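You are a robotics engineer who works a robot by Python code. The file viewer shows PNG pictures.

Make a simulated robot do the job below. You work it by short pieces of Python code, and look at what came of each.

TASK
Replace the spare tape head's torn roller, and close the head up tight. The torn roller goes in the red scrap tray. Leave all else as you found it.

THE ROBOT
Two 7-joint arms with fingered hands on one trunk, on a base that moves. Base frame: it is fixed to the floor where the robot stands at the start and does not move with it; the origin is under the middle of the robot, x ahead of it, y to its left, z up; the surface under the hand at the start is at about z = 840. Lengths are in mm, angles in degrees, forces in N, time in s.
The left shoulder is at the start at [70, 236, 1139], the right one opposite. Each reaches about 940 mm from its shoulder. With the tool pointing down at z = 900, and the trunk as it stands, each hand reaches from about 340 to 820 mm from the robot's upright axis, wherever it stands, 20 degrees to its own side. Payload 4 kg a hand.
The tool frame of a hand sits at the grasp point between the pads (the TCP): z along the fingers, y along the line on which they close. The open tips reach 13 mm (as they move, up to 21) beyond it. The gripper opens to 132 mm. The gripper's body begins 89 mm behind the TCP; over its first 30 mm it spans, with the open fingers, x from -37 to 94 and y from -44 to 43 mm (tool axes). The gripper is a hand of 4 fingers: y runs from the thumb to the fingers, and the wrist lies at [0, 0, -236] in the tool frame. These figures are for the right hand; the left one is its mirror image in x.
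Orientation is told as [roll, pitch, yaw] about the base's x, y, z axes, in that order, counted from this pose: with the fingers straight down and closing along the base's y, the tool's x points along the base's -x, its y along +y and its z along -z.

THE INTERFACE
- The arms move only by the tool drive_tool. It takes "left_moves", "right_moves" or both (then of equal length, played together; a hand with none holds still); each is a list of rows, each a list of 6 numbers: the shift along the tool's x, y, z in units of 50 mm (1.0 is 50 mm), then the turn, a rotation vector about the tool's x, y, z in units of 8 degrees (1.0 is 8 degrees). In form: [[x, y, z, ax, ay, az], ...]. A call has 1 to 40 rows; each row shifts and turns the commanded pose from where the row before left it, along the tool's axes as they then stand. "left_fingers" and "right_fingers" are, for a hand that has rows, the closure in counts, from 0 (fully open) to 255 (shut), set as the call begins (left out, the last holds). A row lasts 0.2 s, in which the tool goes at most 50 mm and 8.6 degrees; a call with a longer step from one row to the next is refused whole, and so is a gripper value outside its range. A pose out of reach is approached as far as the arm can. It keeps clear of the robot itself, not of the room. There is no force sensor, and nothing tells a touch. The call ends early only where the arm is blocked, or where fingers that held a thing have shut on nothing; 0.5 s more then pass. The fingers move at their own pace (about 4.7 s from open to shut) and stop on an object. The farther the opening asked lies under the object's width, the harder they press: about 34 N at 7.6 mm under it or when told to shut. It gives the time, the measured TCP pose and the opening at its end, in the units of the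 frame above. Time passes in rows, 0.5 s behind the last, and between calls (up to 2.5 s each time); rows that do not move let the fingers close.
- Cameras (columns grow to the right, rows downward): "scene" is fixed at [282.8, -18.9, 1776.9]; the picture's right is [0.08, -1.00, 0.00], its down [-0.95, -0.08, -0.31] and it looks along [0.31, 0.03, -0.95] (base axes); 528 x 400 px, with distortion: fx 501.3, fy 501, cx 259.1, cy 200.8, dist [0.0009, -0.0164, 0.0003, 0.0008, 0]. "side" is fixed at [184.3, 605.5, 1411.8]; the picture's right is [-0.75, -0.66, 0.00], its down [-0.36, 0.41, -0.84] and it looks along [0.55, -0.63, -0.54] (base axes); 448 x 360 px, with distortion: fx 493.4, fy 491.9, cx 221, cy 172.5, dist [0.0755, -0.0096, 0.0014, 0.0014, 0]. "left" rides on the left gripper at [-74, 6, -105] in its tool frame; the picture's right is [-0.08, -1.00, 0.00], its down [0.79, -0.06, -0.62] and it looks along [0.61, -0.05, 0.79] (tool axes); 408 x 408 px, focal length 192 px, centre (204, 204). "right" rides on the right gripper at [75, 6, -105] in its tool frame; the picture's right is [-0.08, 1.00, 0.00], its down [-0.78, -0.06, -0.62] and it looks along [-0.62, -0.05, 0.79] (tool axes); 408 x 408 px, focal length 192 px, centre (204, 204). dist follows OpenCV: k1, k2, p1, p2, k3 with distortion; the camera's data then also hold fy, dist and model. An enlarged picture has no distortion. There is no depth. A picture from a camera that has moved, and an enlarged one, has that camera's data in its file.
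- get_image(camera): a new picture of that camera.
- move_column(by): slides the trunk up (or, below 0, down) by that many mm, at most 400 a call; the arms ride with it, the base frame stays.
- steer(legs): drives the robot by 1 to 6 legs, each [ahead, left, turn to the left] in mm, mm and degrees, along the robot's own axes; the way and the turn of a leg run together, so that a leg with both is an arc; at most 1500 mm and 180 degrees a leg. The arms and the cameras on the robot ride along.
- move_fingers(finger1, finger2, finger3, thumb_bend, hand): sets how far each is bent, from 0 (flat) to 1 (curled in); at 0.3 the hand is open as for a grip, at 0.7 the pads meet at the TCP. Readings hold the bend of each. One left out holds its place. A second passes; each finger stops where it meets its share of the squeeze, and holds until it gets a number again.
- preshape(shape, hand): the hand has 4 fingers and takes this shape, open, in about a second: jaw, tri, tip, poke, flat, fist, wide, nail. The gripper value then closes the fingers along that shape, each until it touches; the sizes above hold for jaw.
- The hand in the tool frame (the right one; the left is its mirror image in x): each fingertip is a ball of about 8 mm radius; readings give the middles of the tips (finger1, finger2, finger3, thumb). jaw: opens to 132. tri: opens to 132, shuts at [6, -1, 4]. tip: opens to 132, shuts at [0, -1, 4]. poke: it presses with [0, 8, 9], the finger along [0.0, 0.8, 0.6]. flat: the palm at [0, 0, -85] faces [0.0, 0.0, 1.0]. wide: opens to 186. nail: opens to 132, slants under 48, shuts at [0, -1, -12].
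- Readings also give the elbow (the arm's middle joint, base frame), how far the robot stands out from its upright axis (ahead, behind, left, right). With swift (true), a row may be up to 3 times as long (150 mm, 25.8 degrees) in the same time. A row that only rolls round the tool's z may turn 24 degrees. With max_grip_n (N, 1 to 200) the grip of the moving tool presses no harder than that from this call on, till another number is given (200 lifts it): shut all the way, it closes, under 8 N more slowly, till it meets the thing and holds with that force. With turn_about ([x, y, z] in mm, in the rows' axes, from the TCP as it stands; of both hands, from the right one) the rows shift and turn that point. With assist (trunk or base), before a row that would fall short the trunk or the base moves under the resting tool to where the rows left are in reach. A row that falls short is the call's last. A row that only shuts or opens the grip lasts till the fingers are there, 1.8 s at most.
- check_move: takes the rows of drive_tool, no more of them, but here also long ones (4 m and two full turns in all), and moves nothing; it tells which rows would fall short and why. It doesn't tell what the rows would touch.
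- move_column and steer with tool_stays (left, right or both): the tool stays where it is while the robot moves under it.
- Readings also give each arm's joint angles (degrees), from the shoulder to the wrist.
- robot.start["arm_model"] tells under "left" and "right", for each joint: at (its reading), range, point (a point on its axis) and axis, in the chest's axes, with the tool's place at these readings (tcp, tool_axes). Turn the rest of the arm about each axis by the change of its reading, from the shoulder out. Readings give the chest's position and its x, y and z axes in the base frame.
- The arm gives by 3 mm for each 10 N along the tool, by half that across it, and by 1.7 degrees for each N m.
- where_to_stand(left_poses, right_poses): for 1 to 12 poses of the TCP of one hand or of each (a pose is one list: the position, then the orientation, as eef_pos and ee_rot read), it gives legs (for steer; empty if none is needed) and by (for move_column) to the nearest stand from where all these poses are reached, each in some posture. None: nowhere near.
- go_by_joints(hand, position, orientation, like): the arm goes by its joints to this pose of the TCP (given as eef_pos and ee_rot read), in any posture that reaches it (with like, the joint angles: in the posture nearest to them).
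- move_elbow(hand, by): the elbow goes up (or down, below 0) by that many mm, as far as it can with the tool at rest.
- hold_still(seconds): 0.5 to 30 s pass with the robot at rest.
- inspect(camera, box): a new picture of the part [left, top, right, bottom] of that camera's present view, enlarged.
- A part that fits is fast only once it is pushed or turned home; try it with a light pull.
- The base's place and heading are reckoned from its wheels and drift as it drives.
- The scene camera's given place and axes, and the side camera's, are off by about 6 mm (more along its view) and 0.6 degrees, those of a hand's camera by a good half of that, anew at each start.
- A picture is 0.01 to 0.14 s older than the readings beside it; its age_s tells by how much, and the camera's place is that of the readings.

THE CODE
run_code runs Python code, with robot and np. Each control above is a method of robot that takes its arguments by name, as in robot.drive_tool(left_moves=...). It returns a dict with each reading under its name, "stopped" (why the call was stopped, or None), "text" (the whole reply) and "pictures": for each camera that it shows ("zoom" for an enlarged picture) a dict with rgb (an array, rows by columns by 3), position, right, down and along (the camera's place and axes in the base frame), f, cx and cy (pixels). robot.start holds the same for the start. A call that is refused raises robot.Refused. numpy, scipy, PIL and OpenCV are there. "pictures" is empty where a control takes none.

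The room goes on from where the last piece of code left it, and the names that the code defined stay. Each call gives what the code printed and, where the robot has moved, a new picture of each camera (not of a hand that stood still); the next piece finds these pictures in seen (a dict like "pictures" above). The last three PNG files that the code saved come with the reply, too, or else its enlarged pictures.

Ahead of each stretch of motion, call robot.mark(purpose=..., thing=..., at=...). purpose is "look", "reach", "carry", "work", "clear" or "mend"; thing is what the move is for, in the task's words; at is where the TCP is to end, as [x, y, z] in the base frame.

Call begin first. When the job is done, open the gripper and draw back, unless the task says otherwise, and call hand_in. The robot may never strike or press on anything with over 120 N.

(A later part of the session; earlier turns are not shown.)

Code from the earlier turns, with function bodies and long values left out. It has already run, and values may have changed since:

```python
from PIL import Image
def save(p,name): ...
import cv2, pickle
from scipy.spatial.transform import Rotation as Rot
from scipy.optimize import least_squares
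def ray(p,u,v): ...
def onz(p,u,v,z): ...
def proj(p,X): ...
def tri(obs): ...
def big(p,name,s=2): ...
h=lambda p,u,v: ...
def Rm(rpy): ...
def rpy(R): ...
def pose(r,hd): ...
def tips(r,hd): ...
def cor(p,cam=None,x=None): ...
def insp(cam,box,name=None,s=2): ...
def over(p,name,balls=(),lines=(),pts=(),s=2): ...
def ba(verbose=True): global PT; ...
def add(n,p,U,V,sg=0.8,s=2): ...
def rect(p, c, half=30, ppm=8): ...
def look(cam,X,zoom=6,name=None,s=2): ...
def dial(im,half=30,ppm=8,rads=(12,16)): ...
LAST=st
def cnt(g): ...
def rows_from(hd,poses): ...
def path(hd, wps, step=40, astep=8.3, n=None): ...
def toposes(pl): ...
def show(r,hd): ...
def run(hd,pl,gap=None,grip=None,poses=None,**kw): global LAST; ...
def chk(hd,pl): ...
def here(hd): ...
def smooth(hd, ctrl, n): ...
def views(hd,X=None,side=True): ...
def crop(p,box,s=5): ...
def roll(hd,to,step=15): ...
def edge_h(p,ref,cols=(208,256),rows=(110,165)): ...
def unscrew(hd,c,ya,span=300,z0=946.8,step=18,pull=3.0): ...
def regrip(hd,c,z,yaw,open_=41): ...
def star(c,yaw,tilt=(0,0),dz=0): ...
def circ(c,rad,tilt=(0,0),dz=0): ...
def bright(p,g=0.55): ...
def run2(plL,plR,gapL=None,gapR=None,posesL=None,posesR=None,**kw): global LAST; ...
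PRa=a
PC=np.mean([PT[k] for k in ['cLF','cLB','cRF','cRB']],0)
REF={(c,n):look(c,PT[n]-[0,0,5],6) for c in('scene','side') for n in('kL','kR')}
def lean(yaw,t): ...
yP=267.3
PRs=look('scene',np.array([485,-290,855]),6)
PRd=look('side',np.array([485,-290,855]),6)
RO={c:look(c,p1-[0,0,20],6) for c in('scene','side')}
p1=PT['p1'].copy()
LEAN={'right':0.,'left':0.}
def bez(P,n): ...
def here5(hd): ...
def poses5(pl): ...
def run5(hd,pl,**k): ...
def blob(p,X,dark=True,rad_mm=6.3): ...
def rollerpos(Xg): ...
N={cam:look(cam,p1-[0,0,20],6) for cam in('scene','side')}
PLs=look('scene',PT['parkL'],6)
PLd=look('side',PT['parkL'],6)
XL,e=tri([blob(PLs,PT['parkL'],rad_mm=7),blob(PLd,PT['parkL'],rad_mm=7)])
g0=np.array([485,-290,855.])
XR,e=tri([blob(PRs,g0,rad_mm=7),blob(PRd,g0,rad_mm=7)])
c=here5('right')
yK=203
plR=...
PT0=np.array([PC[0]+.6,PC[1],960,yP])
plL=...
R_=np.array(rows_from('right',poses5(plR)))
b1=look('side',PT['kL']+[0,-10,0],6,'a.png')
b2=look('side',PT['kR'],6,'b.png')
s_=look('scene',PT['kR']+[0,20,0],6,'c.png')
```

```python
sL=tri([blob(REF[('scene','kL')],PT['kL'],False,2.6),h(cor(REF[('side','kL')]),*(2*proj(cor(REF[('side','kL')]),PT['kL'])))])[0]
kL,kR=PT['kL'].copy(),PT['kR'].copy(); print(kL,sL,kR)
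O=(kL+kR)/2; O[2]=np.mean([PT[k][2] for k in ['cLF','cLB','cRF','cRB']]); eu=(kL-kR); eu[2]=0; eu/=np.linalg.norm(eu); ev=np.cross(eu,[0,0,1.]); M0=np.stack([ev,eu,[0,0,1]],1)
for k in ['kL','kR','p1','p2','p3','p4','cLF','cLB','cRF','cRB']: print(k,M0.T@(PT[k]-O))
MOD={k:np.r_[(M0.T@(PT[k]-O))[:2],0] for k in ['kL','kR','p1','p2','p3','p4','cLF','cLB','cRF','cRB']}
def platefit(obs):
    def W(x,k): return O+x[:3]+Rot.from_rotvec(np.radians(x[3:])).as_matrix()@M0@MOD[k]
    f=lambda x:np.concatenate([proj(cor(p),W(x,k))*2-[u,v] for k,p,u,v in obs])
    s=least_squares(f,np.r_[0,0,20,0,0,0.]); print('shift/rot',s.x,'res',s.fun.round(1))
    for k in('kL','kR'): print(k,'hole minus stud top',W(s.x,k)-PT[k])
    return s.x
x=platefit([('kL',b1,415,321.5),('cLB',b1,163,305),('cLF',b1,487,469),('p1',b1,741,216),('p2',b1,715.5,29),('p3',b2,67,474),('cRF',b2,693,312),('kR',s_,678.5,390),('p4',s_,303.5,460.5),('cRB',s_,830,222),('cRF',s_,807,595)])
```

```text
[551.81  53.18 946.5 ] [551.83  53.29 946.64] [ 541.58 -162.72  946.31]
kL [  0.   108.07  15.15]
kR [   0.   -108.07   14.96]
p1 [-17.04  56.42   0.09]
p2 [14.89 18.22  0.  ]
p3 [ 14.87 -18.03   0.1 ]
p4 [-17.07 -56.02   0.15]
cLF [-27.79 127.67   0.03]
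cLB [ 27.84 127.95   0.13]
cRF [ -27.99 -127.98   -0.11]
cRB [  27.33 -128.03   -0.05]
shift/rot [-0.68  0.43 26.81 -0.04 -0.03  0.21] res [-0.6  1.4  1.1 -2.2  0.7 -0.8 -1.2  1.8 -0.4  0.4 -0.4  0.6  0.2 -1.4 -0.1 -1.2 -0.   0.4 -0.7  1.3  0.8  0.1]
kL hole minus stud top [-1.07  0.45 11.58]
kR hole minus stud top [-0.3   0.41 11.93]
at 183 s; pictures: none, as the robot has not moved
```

```python
c=here('left')
r=run('left',[c+[.5,-.3,-dz,-.15] for dz in (1.5,3.5,5.5,7.5,9.5,11.5)])
b1=look('side',PT['kL']+[0,-10,0],6,'a.png'); b2=look('side',PT['kR'],6,'b.png'); s_=look('scene',PT['kR']+[0,20,0],6,'c.png')
```

```text
t 184.5 stop None left [548.1 -55.9 946.6] [-0.2, 0.2, -92.4] err [ 0.47 -0.69 -1.9 ] [0.21 0.19 0.45] gap 50.1
  tips [[-23.8, 32.6, 5.0], [-0.2, 32.7, 5.0], [23.4, 32.6, 4.9], [-0.9, -34.8, 4.9]] J [122.3, -4.3, -117.5, 77.3, -67.9, 37.8, 168.6]
at 185 s; pictures: scene, left, side, a.png, b.png, c.png
```

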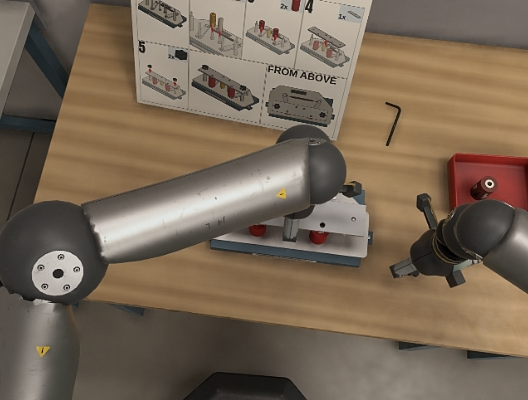

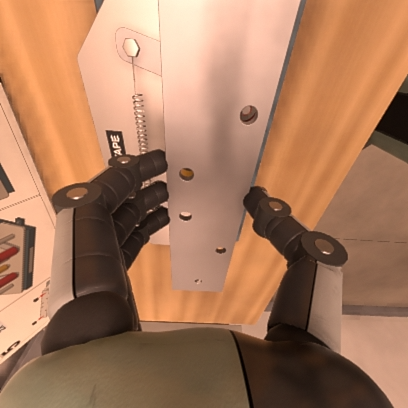

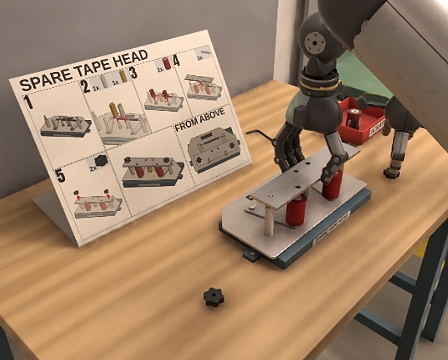

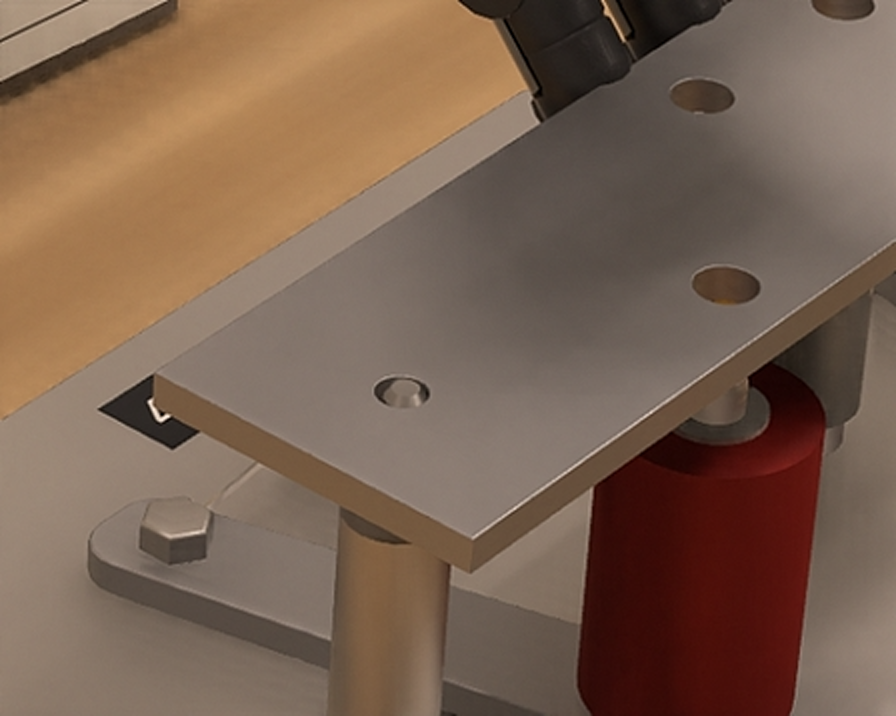

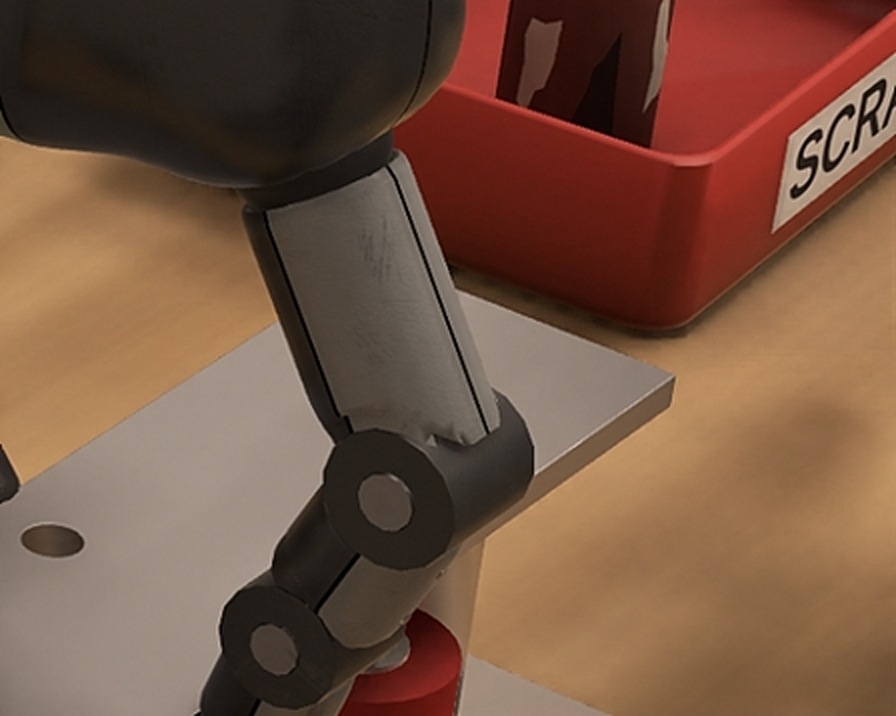

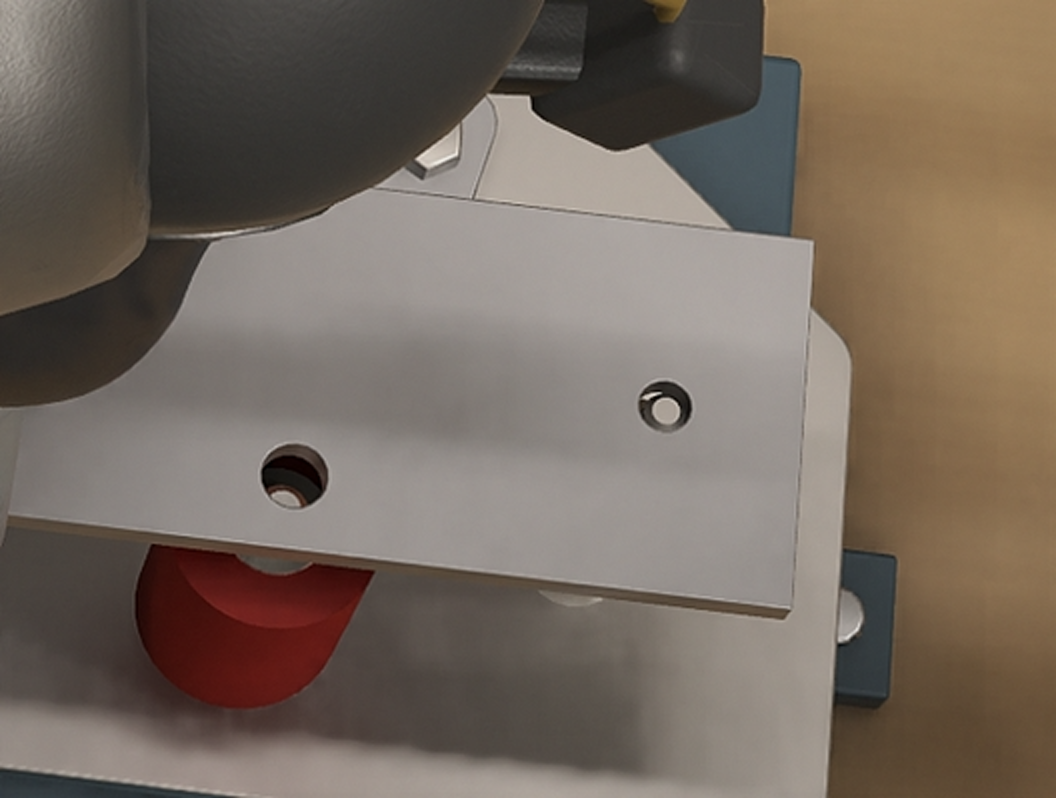

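```python
c=here('left')
r=run('left',[c+[-.3,0,-dz,0] for dz in (2,4.5,7,9.5,11.5,13.5,15,16)])
def cmp(name):
    rows=[]
    for cam,n in (('side','kL'),('scene','kR')):
        ref=REF[(cam,n)]; p=look(cam,PT[n]-[0,0,5],6)
        im=cv2.warpAffine(np.asarray(p['rgb']).astype(np.uint8),np.float32([[1,0,ref['cx']-p['cx']],[0,1,ref['cy']-p['cy']]]),ref['rgb'].shape[1::-1])
        rows.append(np.hstack([ref['rgb'][:358,:448],im[:358,:448]]))
    Image.fromarray(cv2.resize(np.vstack(rows).astype(np.uint8),None,fx=1.3,fy=1.3,interpolation=cv2.INTER_CUBIC)).save(name)
cmp('a.png'); a=insp('left',[60,60,350,350],'b.png')
```

```text
t 186.3 stop None left [548.5 -55.2 933. ] [-0.1, 0.2, -92.4] err [1.17 0.01 0.5 ] [0.2  0.09 0.45] gap 50.1
  tips [[-23.8, 32.6, 5.0], [-0.2, 32.7, 5.0], [23.4, 32.6, 4.9], [-0.9, -34.8, 4.9]] J [119.7, -3.8, -115.7, 77.2, -69.6, 34.7, 168.1]
at 186 s; pictures: scene, left, side, a.png, b.png
```

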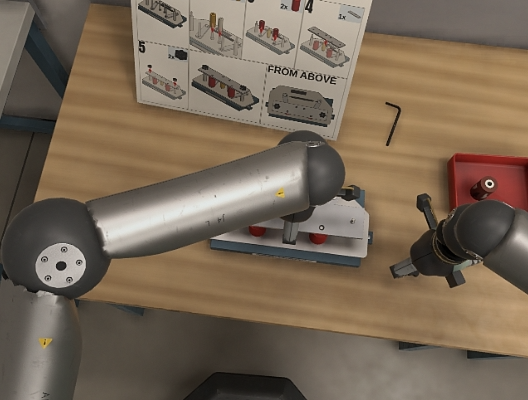

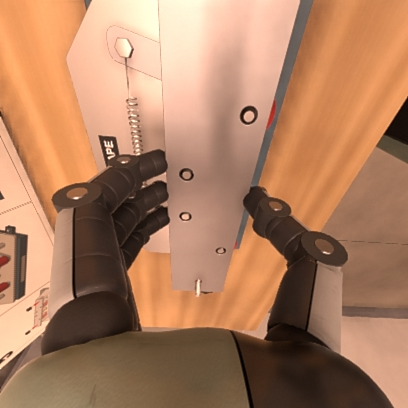

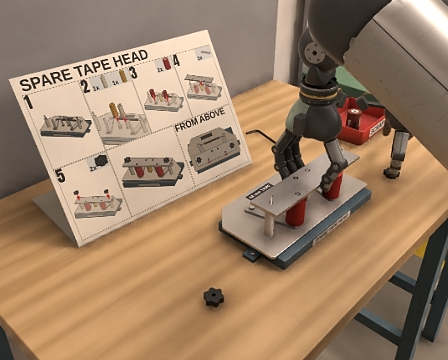

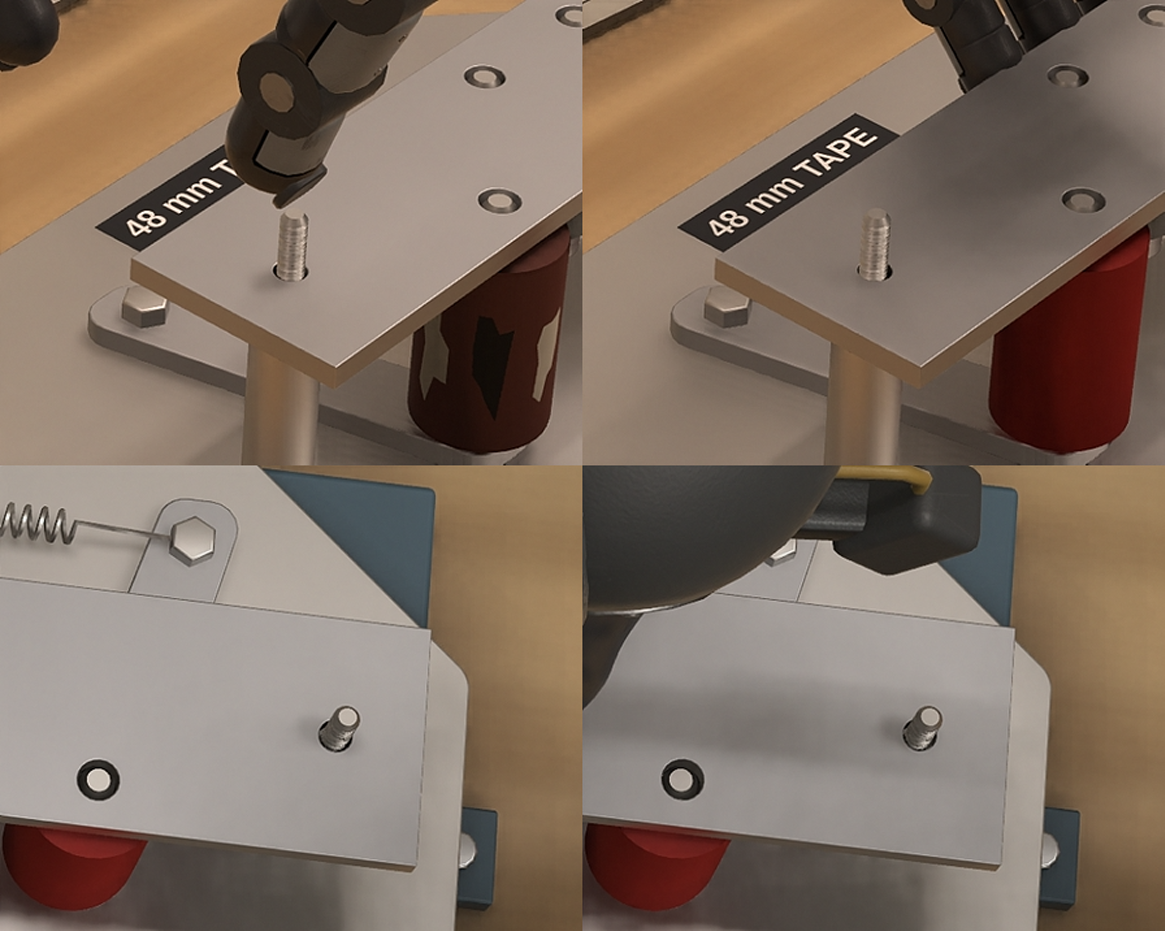

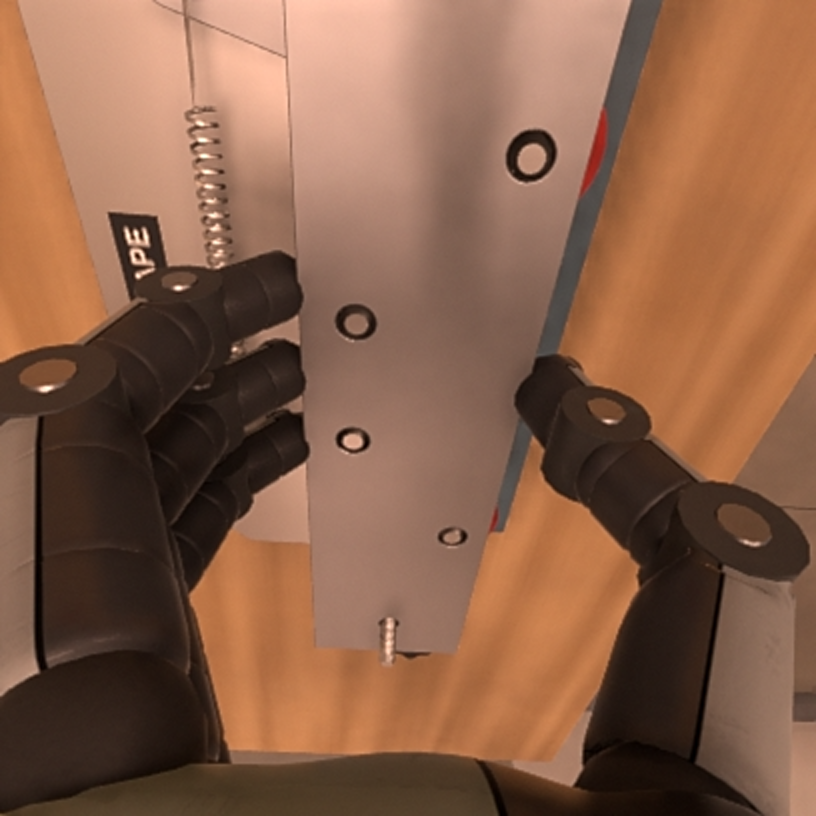

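```python
robot.mark(purpose='clear',thing='top plate',at=[PC[0],PC[1],975])
robot.preshape(shape='tip',hand='left'); cmp('c.png')
yL=267.2
robot.mark(purpose='reach',thing='left star knob on the bench',at=[XL[0],XL[1],856])
c=here('left')
pl=[c+[0,0,10,0]]+bez([c+[0,0,10,0],[c[0],-45,1015,yL],[540,120,1030,yL],[XL[0]+1,XL[1],1010,yL],[XL[0]+1,XL[1],940,yL],[XL[0]+1,XL[1],880,yL]],20)+[np.r_[XL[0]+1,XL[1],z,yL] for z in (874,871,870)]
print(np.array(pl)[::3])
r=run('left',pl,gap=44)
a=insp('left',[150,140,270,260]); over(a,'a.png',[(t,8.5) for t in tips(r,'left')],pts=[XL]); b=look('side',XL,6); over(b,'b.png',[(t,8.5) for t in tips(r,'left')],pts=[XL])
```

```text
[[ 547.33  -55.21  942.5   267.15]
 [ 546.65  -35.17  974.56  267.17]
 [ 544.2    26.51 1000.91  267.19]
 [ 540.93  109.79 1004.8   267.2 ]
 [ 538.46  175.69  981.69  267.2 ]
 [ 537.38  206.26  940.63  267.2 ]
 [ 537.17  212.83  899.46  267.2 ]
 [ 537.16  213.06  874.    267.2 ]]
t 192.3 stop None left [536.3 213.3 868.5] [-0.2, 0.2, -92.4] err [-0.86  0.24 -1.5 ] [0.21 0.19 0.4 ] gap 43.9
  tips [[-22.6, 102.3, -12.2], [-0.2, 29.2, 4.9], [23.1, 99.9, -10.0], [-0.4, -31.6, 3.0]] J [118.6, 34.7, -123.8, 102.8, -68.8, 19.0, 152.2]
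at 192 s; pictures: scene, left, side, c.png, a.png, b.png
```

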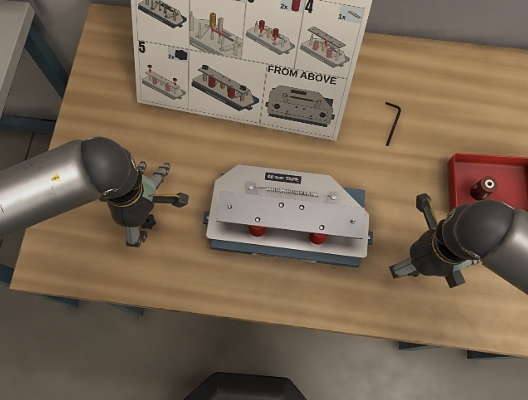

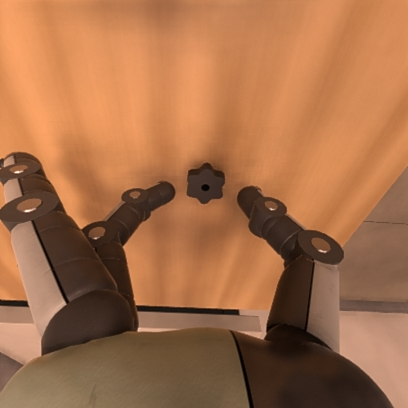

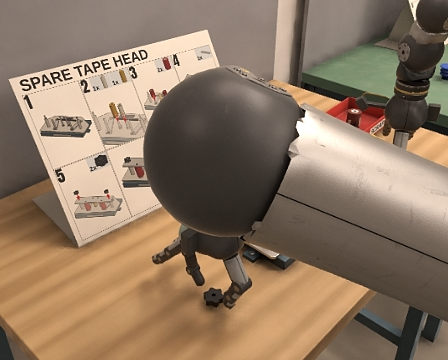

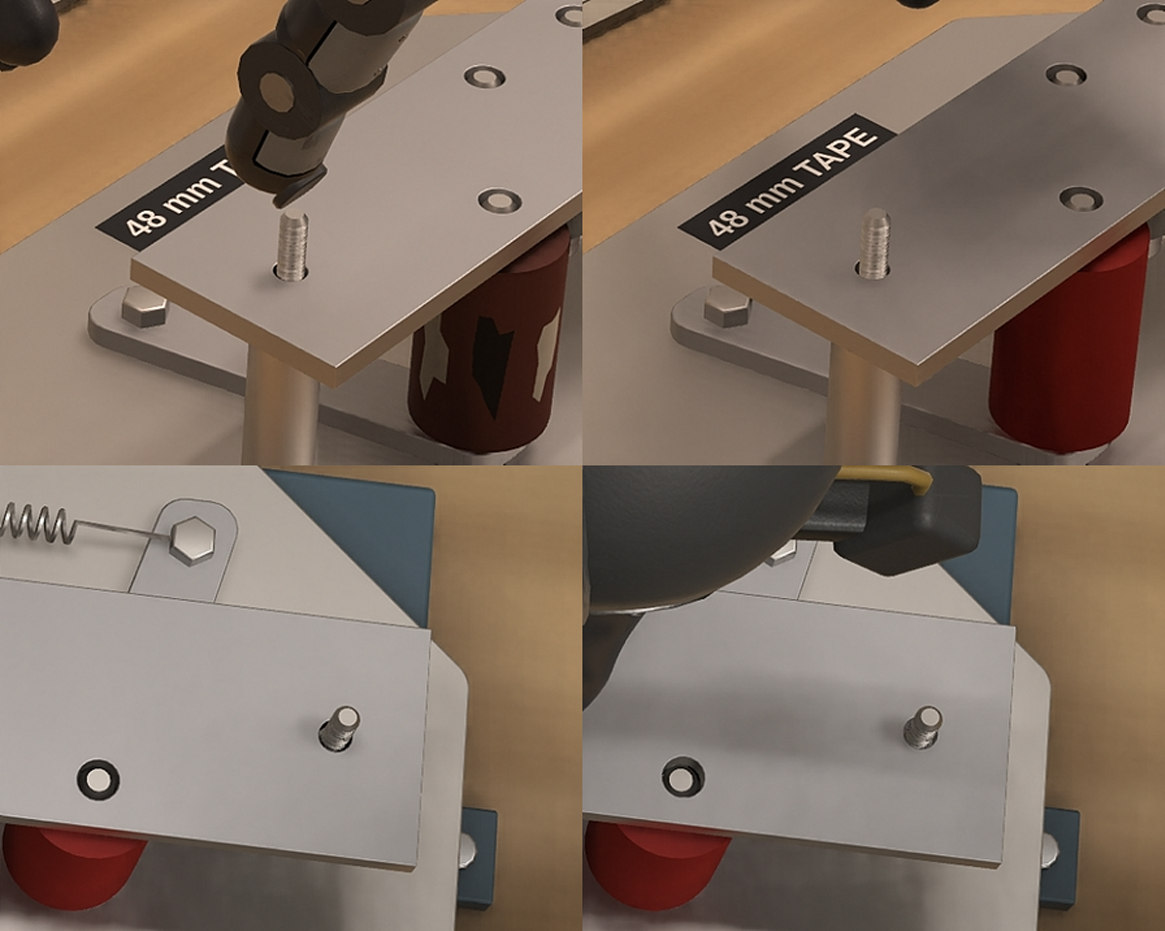

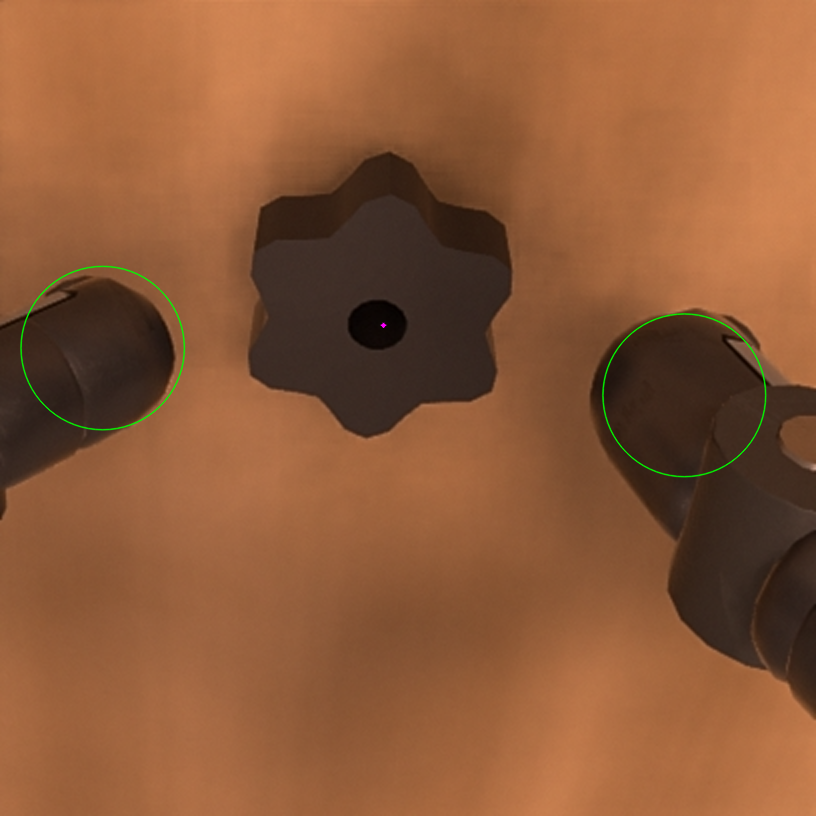

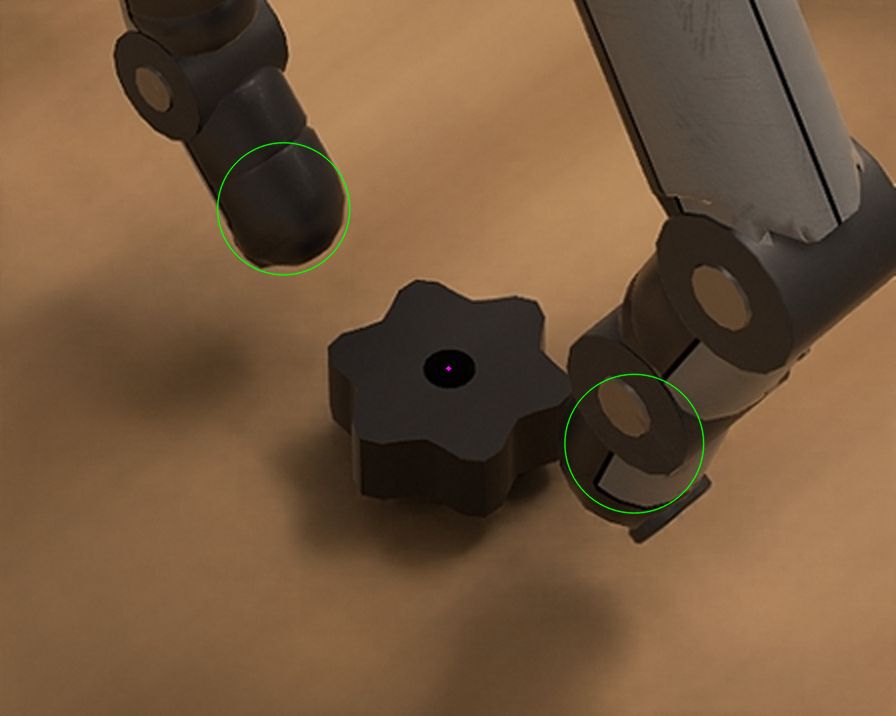

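```python
def intool(hd,p,u,v,ztool):
    # where the pixel's ray meets the plane z=ztool, in tool axes (free of reading noise)
    N={'left':([-74.2,5.6,-104.8]),'right':([75.2,5.6,-104.8])}[hd]
    R=pose(LAST,hd)[1]; q=cor(p); o,d=ray(q,u,v)
    o=np.array(N)+R.T@(o-p['position']); d=R.T@d
    return o+d*(ztool-o[2])/d[2]
r=run('left',[np.r_[XL[0]+1,XL[1],z,yL] for z in (866,862,859,857,856.5)])
a=insp('left',[150,140,270,260]); over(a,'a.png',[(t,8.5) for t in tips(r,'left')],pts=[XL])
_,u,v=blob(a,XL,rad_mm=7); print(u*2,v*2,intool('left',a,u,v,pose(r,'left')[0][2]-XL[2]))
```

```text
t 193.4 stop None left [537.5 213.3 857.6] [-0.2, 0.2, -92.4] err [0.34 0.24 1.1 ] [0.21 0.19 0.4 ] gap 43.9
  tips [[-22.6, 102.3, -12.2], [-0.2, 29.2, 4.9], [23.1, 99.9, -10.0], [-0.4, -31.6, 3.0]] J [117.2, 34.7, -124.0, 102.7, -68.1, 17.7, 152.3]
380.06962025316454 386.94303797468353 [-0.88 -0.42  1.81]
at 193 s; pictures: scene, left, side, a.png
```

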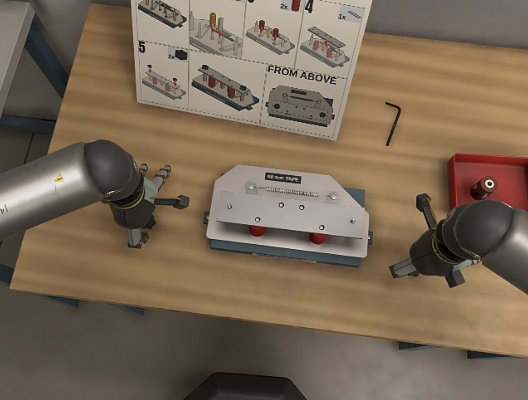

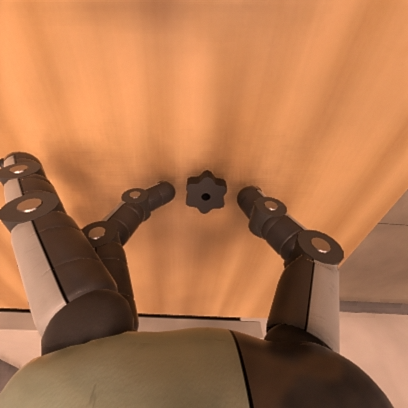

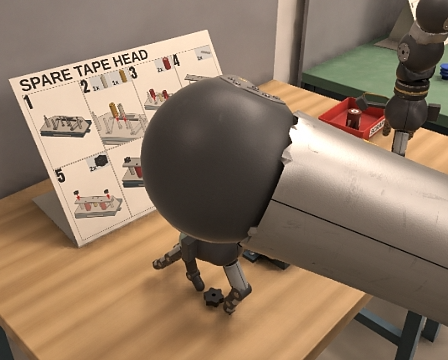

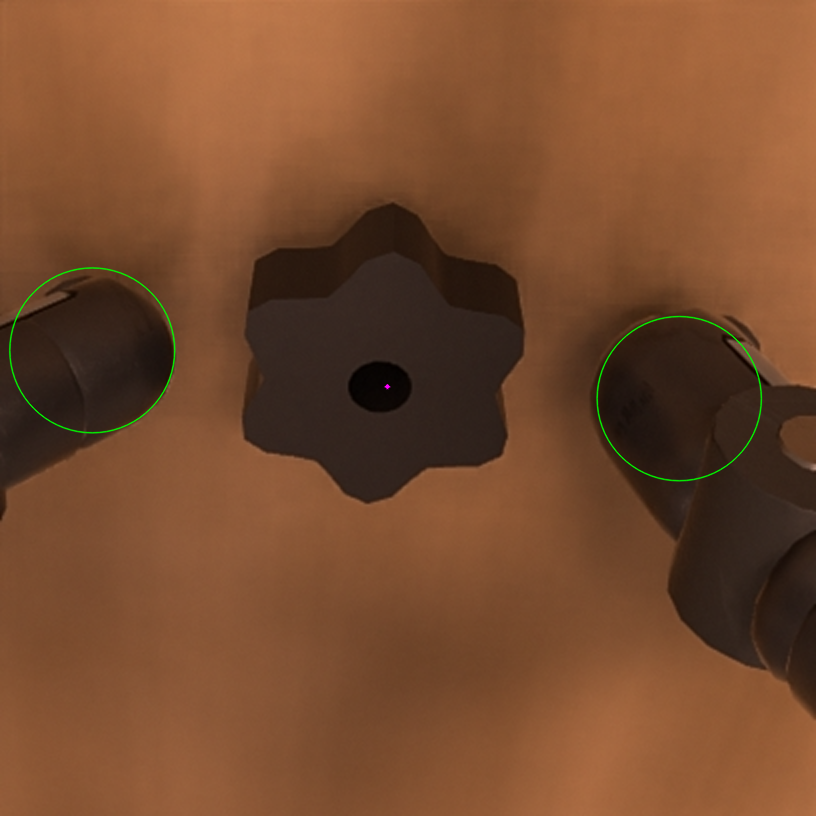

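```python
w=here('left')+[0,-.4,-1.5,0]
r=run('left',[w,w,w,w],gap=14)
a,b=views('left',XL); _,u,v=blob(a,XL,rad_mm=7); print(u*2,v*2,intool('left',a,u,v,pose(r,'left')[0][2]-XL[2]))
```

```text
t 194.7 stop None left [536.6 213.  856.2] [-0.1, 0.2, -92.4] err [-0.56  0.34  1.2 ] [0.2  0.09 0.4 ] gap 27.4
  tips [[-23.6, 94.1, -5.0], [-0.9, 19.1, 3.8], [23.6, 92.1, -3.1], [0.8, -21.0, 1.8]] J [117.0, 34.8, -124.0, 102.9, -67.9, 17.4, 152.4]
378.0668740279938 427.11197511664074 [ 2.88 -0.91  0.41]
at 195 s; pictures: scene, left, side, a.png, b.png
```

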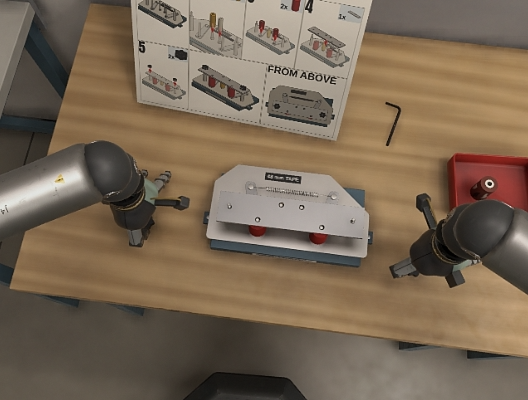

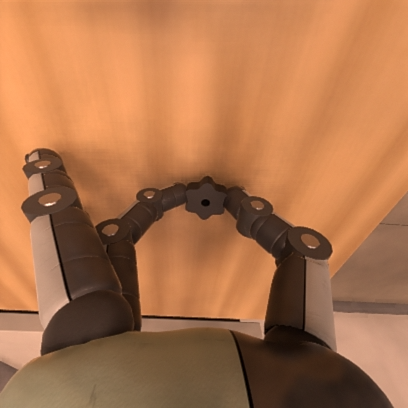

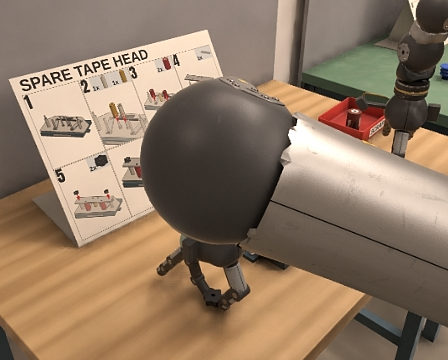

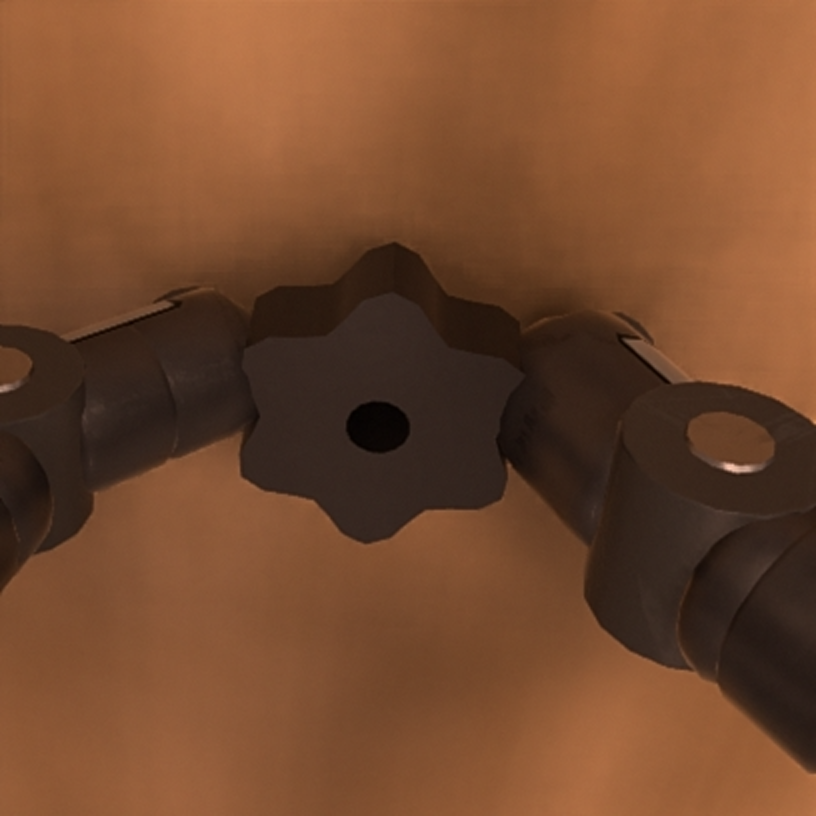

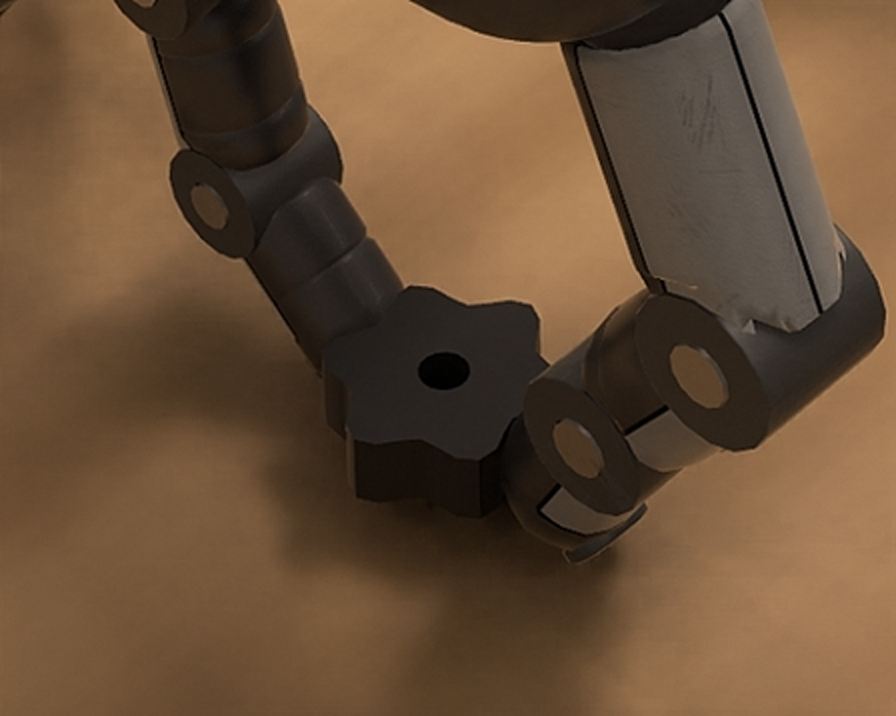

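```python
robot.mark(purpose='carry',thing='left star knob, onto its stud',at=[kL[0],kL[1],951])
off=Rm([0,0,yL])@np.array([2.2,-0.9,0]); t=kL-off
c=here('left')
pl=[c+[0,0,6,0]]+bez([c+[0,0,6,0],[c[0],c[1],950,yL],[545,170,1005,yL],[t[0],t[1],1010,yL],[t[0],t[1],972,yL]],17)+[np.r_[t[:2],z,yL] for z in (969,967.5,967)]
r=run('left',pl)
a,b=views('left',kL+[0,0,10])
```

```text
t 199.4 stop None left [551.8  51.9 967.3] [-0.1, 0.2, -92.4] err [-0.8   0.96  0.3 ] [0.2  0.09 0.4 ] gap 26.3
  tips [[-23.3, 80.2, 3.5], [0.1, 18.4, 5.3], [22.8, 76.9, 3.1], [-0.2, -22.1, 2.9]] J [124.6, 11.5, -116.6, 88.6, -72.2, 34.2, 162.0]
at 199 s; pictures: scene, left, side, a.png, b.png
```

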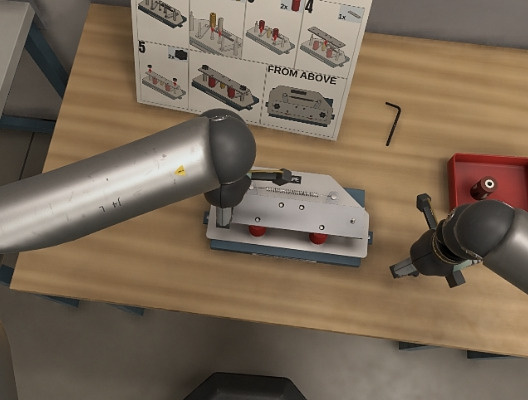

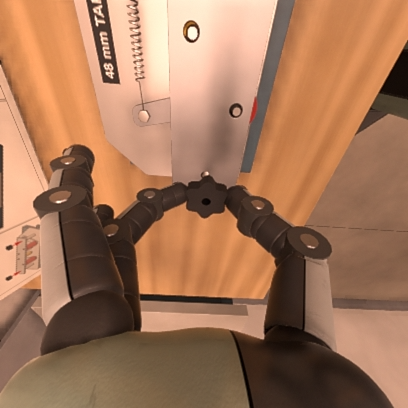

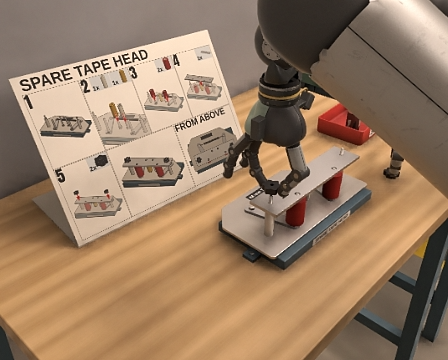

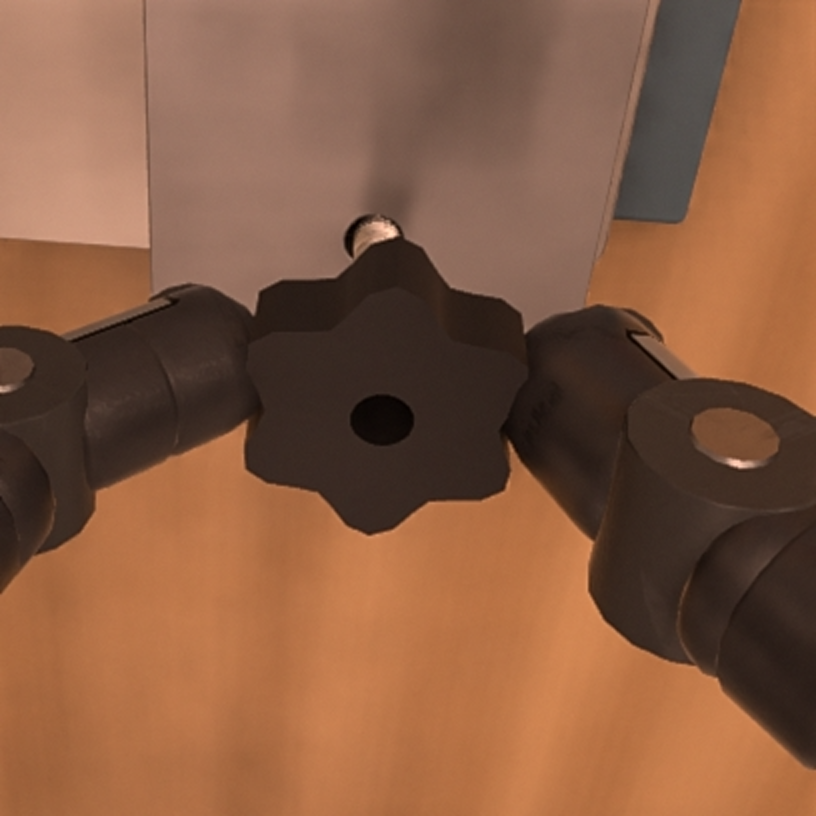

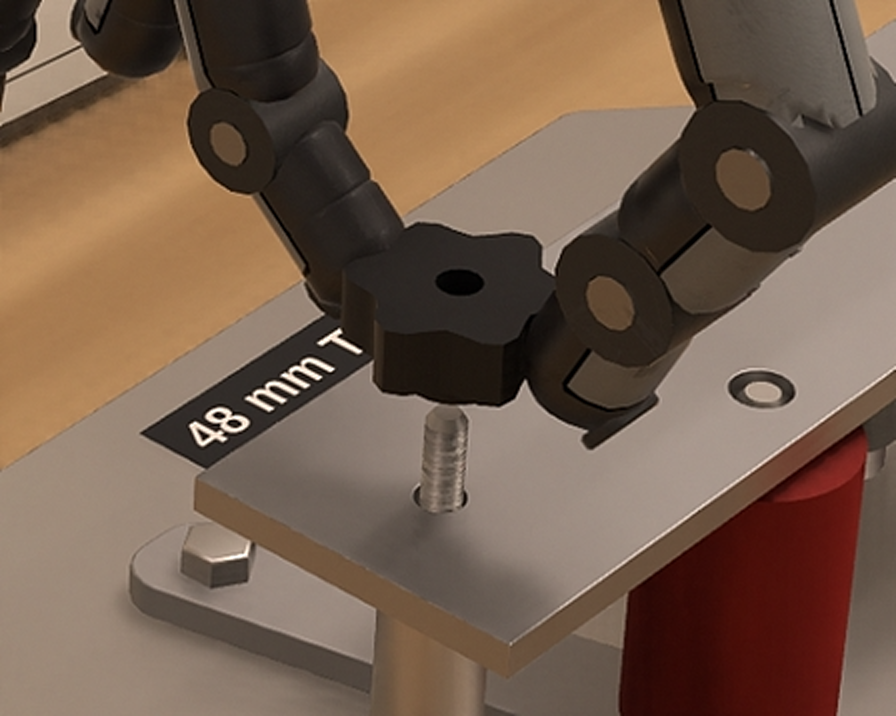

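```python
def fixcam(hd,p,names):
    w=insp(hd,[110,0,310,200]); q=cor(w); obs=[]
    for n in names:
        u=proj(q,PT[n])
        if 12<u[0]<396 and 12<u[1]<396: obs.append((PT[n],blob(w,PT[n],False,3.4)[1:]))
    def f(d):
        qq=dict(q); qq['position']=q['position']+d
        return np.r_[np.concatenate([(proj(qq,X)-np.array(u))/0.6 for X,u in obs]),d/0.6]
    s=least_squares(f,np.zeros(3)); print('camera shift',s.x,len(obs),s.fun[:-3].round(1))
    p=dict(p); p['position']=p['position']+s.x; return p
def knobfit(obs,X0,yaw0):
    # obs: (picture,U,V,dz,is_lobe)
    def pts(x,dz):
        an=np.radians(x[5]+30+60*np.arange(6)); R=Rot.from_rotvec(np.radians([x[3],x[4],0])).as_matrix()
        return x[:3]+np.stack([16*np.cos(an),16*np.sin(an),0*an+dz],1)@R.T,R
    def f(x):
        o=[]
        for p,U,V,dz,lobe in obs:
            if lobe:
                e=proj(cor(p),pts(x,dz)[0])*2-[U,V]; o+=list(e[np.argmin((e**2).sum(1))]/3)
            else: o+=list(proj(cor(p),x[:3])*2-[U,V])
        return np.array(o)
    s=least_squares(f,np.r_[X0,0,0,yaw0]); x=s.x; print('top',x[:3],'tilt',x[3:5],'valley',x[5],'res',np.abs(s.fun).max().round(1))
    return x,x[:3]+pts(x,0)[1]@[0,0,-15.5]
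af=fixcam('left',a,['p1','p2'])
x,bot=knobfit([(af,382,420,0,0),(b,458,282,0,0),(af,396,287,0,1),(af,528,369,0,1),(af,505,491,0,1),(af,370,535,0,1),(af,246,468,0,1),(af,249,343,0,1),(af,399,237,-9,1),(b,417,222,0,1),(b,534,236,0,1),(b,503,346,0,1),(b,382,332,0,1),(b,383,392,-9,1),(b,502,406,-9,1)],kL+[0,0,20],-2.8)
print('hub minus stud top',bot-kL); p,R=pose(r,'left'); print('in tool',R.T@(x[:3]-p))
Ls=[star(x[:3],x[5],x[3:5]),star(x[:3],x[5],x[3:5],-9),circ(kL,2),circ(kL-[0,0,15],3)]
over(bright(af),'a.png',lines=Ls);over(bright(b),'b.png',lines=Ls)
```

```text
camera shift [ 0.25 -0.91  0.25] 2 [-0.2  0.4  0.1 -0.6]
top [551.46  53.04 967.98] tilt [-0.55  1.89] valley -2.8431070530601743 res 1.5
hub minus stud top [-0.86 -0.29  5.99]
in tool [ 1.13 -0.39 -0.68]
at 199 s; pictures: a.png, b.png
```

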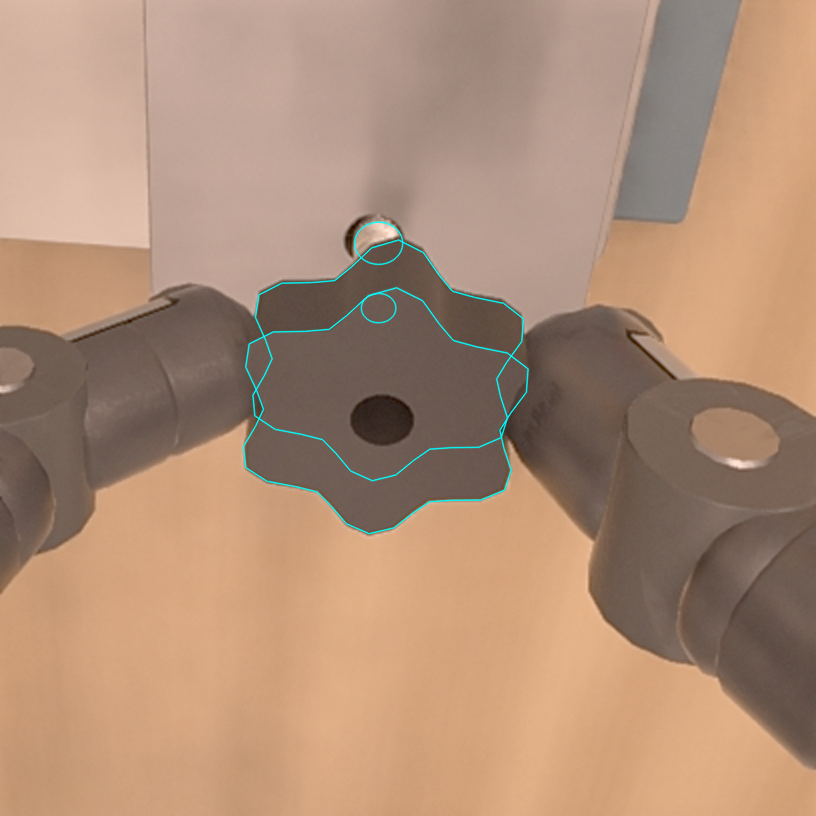

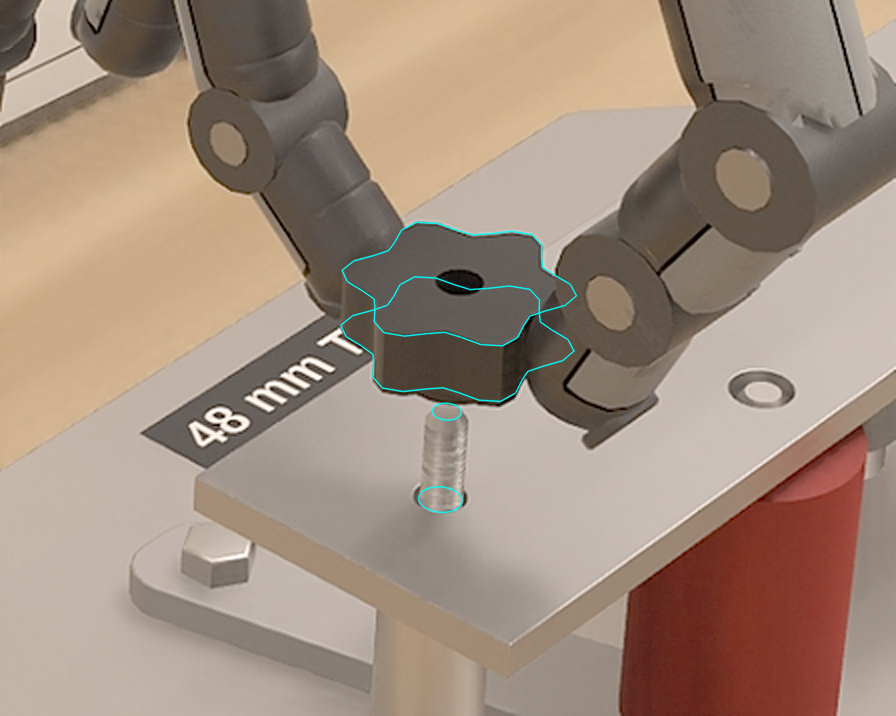

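```python
r=run('left',[np.r_[552.8,51.5,z,yL] for z in (965.5,964,962.5,961,959.5,958,956.5,955)])
a,b=views('left',kL)
def knobtop(hd,a,b,Xg):
    X,e=tri([blob(a,Xg,rad_mm=7),blob(b,Xg,rad_mm=7)]); p,R=pose(LAST,hd); print('knob top',X,e,'in tool',R.T@(X-p)); return X
X=knobtop('left',a,b,np.r_[kL[:2],956])
```

```text
t 201.3 stop None left [552.6  51.4 957.3] [-0.2, 0.2, -92.4] err [-0.2 -0.1  2.3] [0.21 0.19 0.4 ] gap 26.1
  tips [[-23.3, 80.2, 3.5], [0.1, 18.4, 5.3], [22.8, 76.9, 3.1], [-0.2, -22.1, 2.9]] J [123.4, 11.6, -116.8, 88.6, -71.6, 33.1, 162.1]
knob top [553.34  54.   956.94] [0.4, 0.4] in tool [2.63 0.64 0.37]
at 201 s; pictures: scene, left, side, a.png, b.png
```

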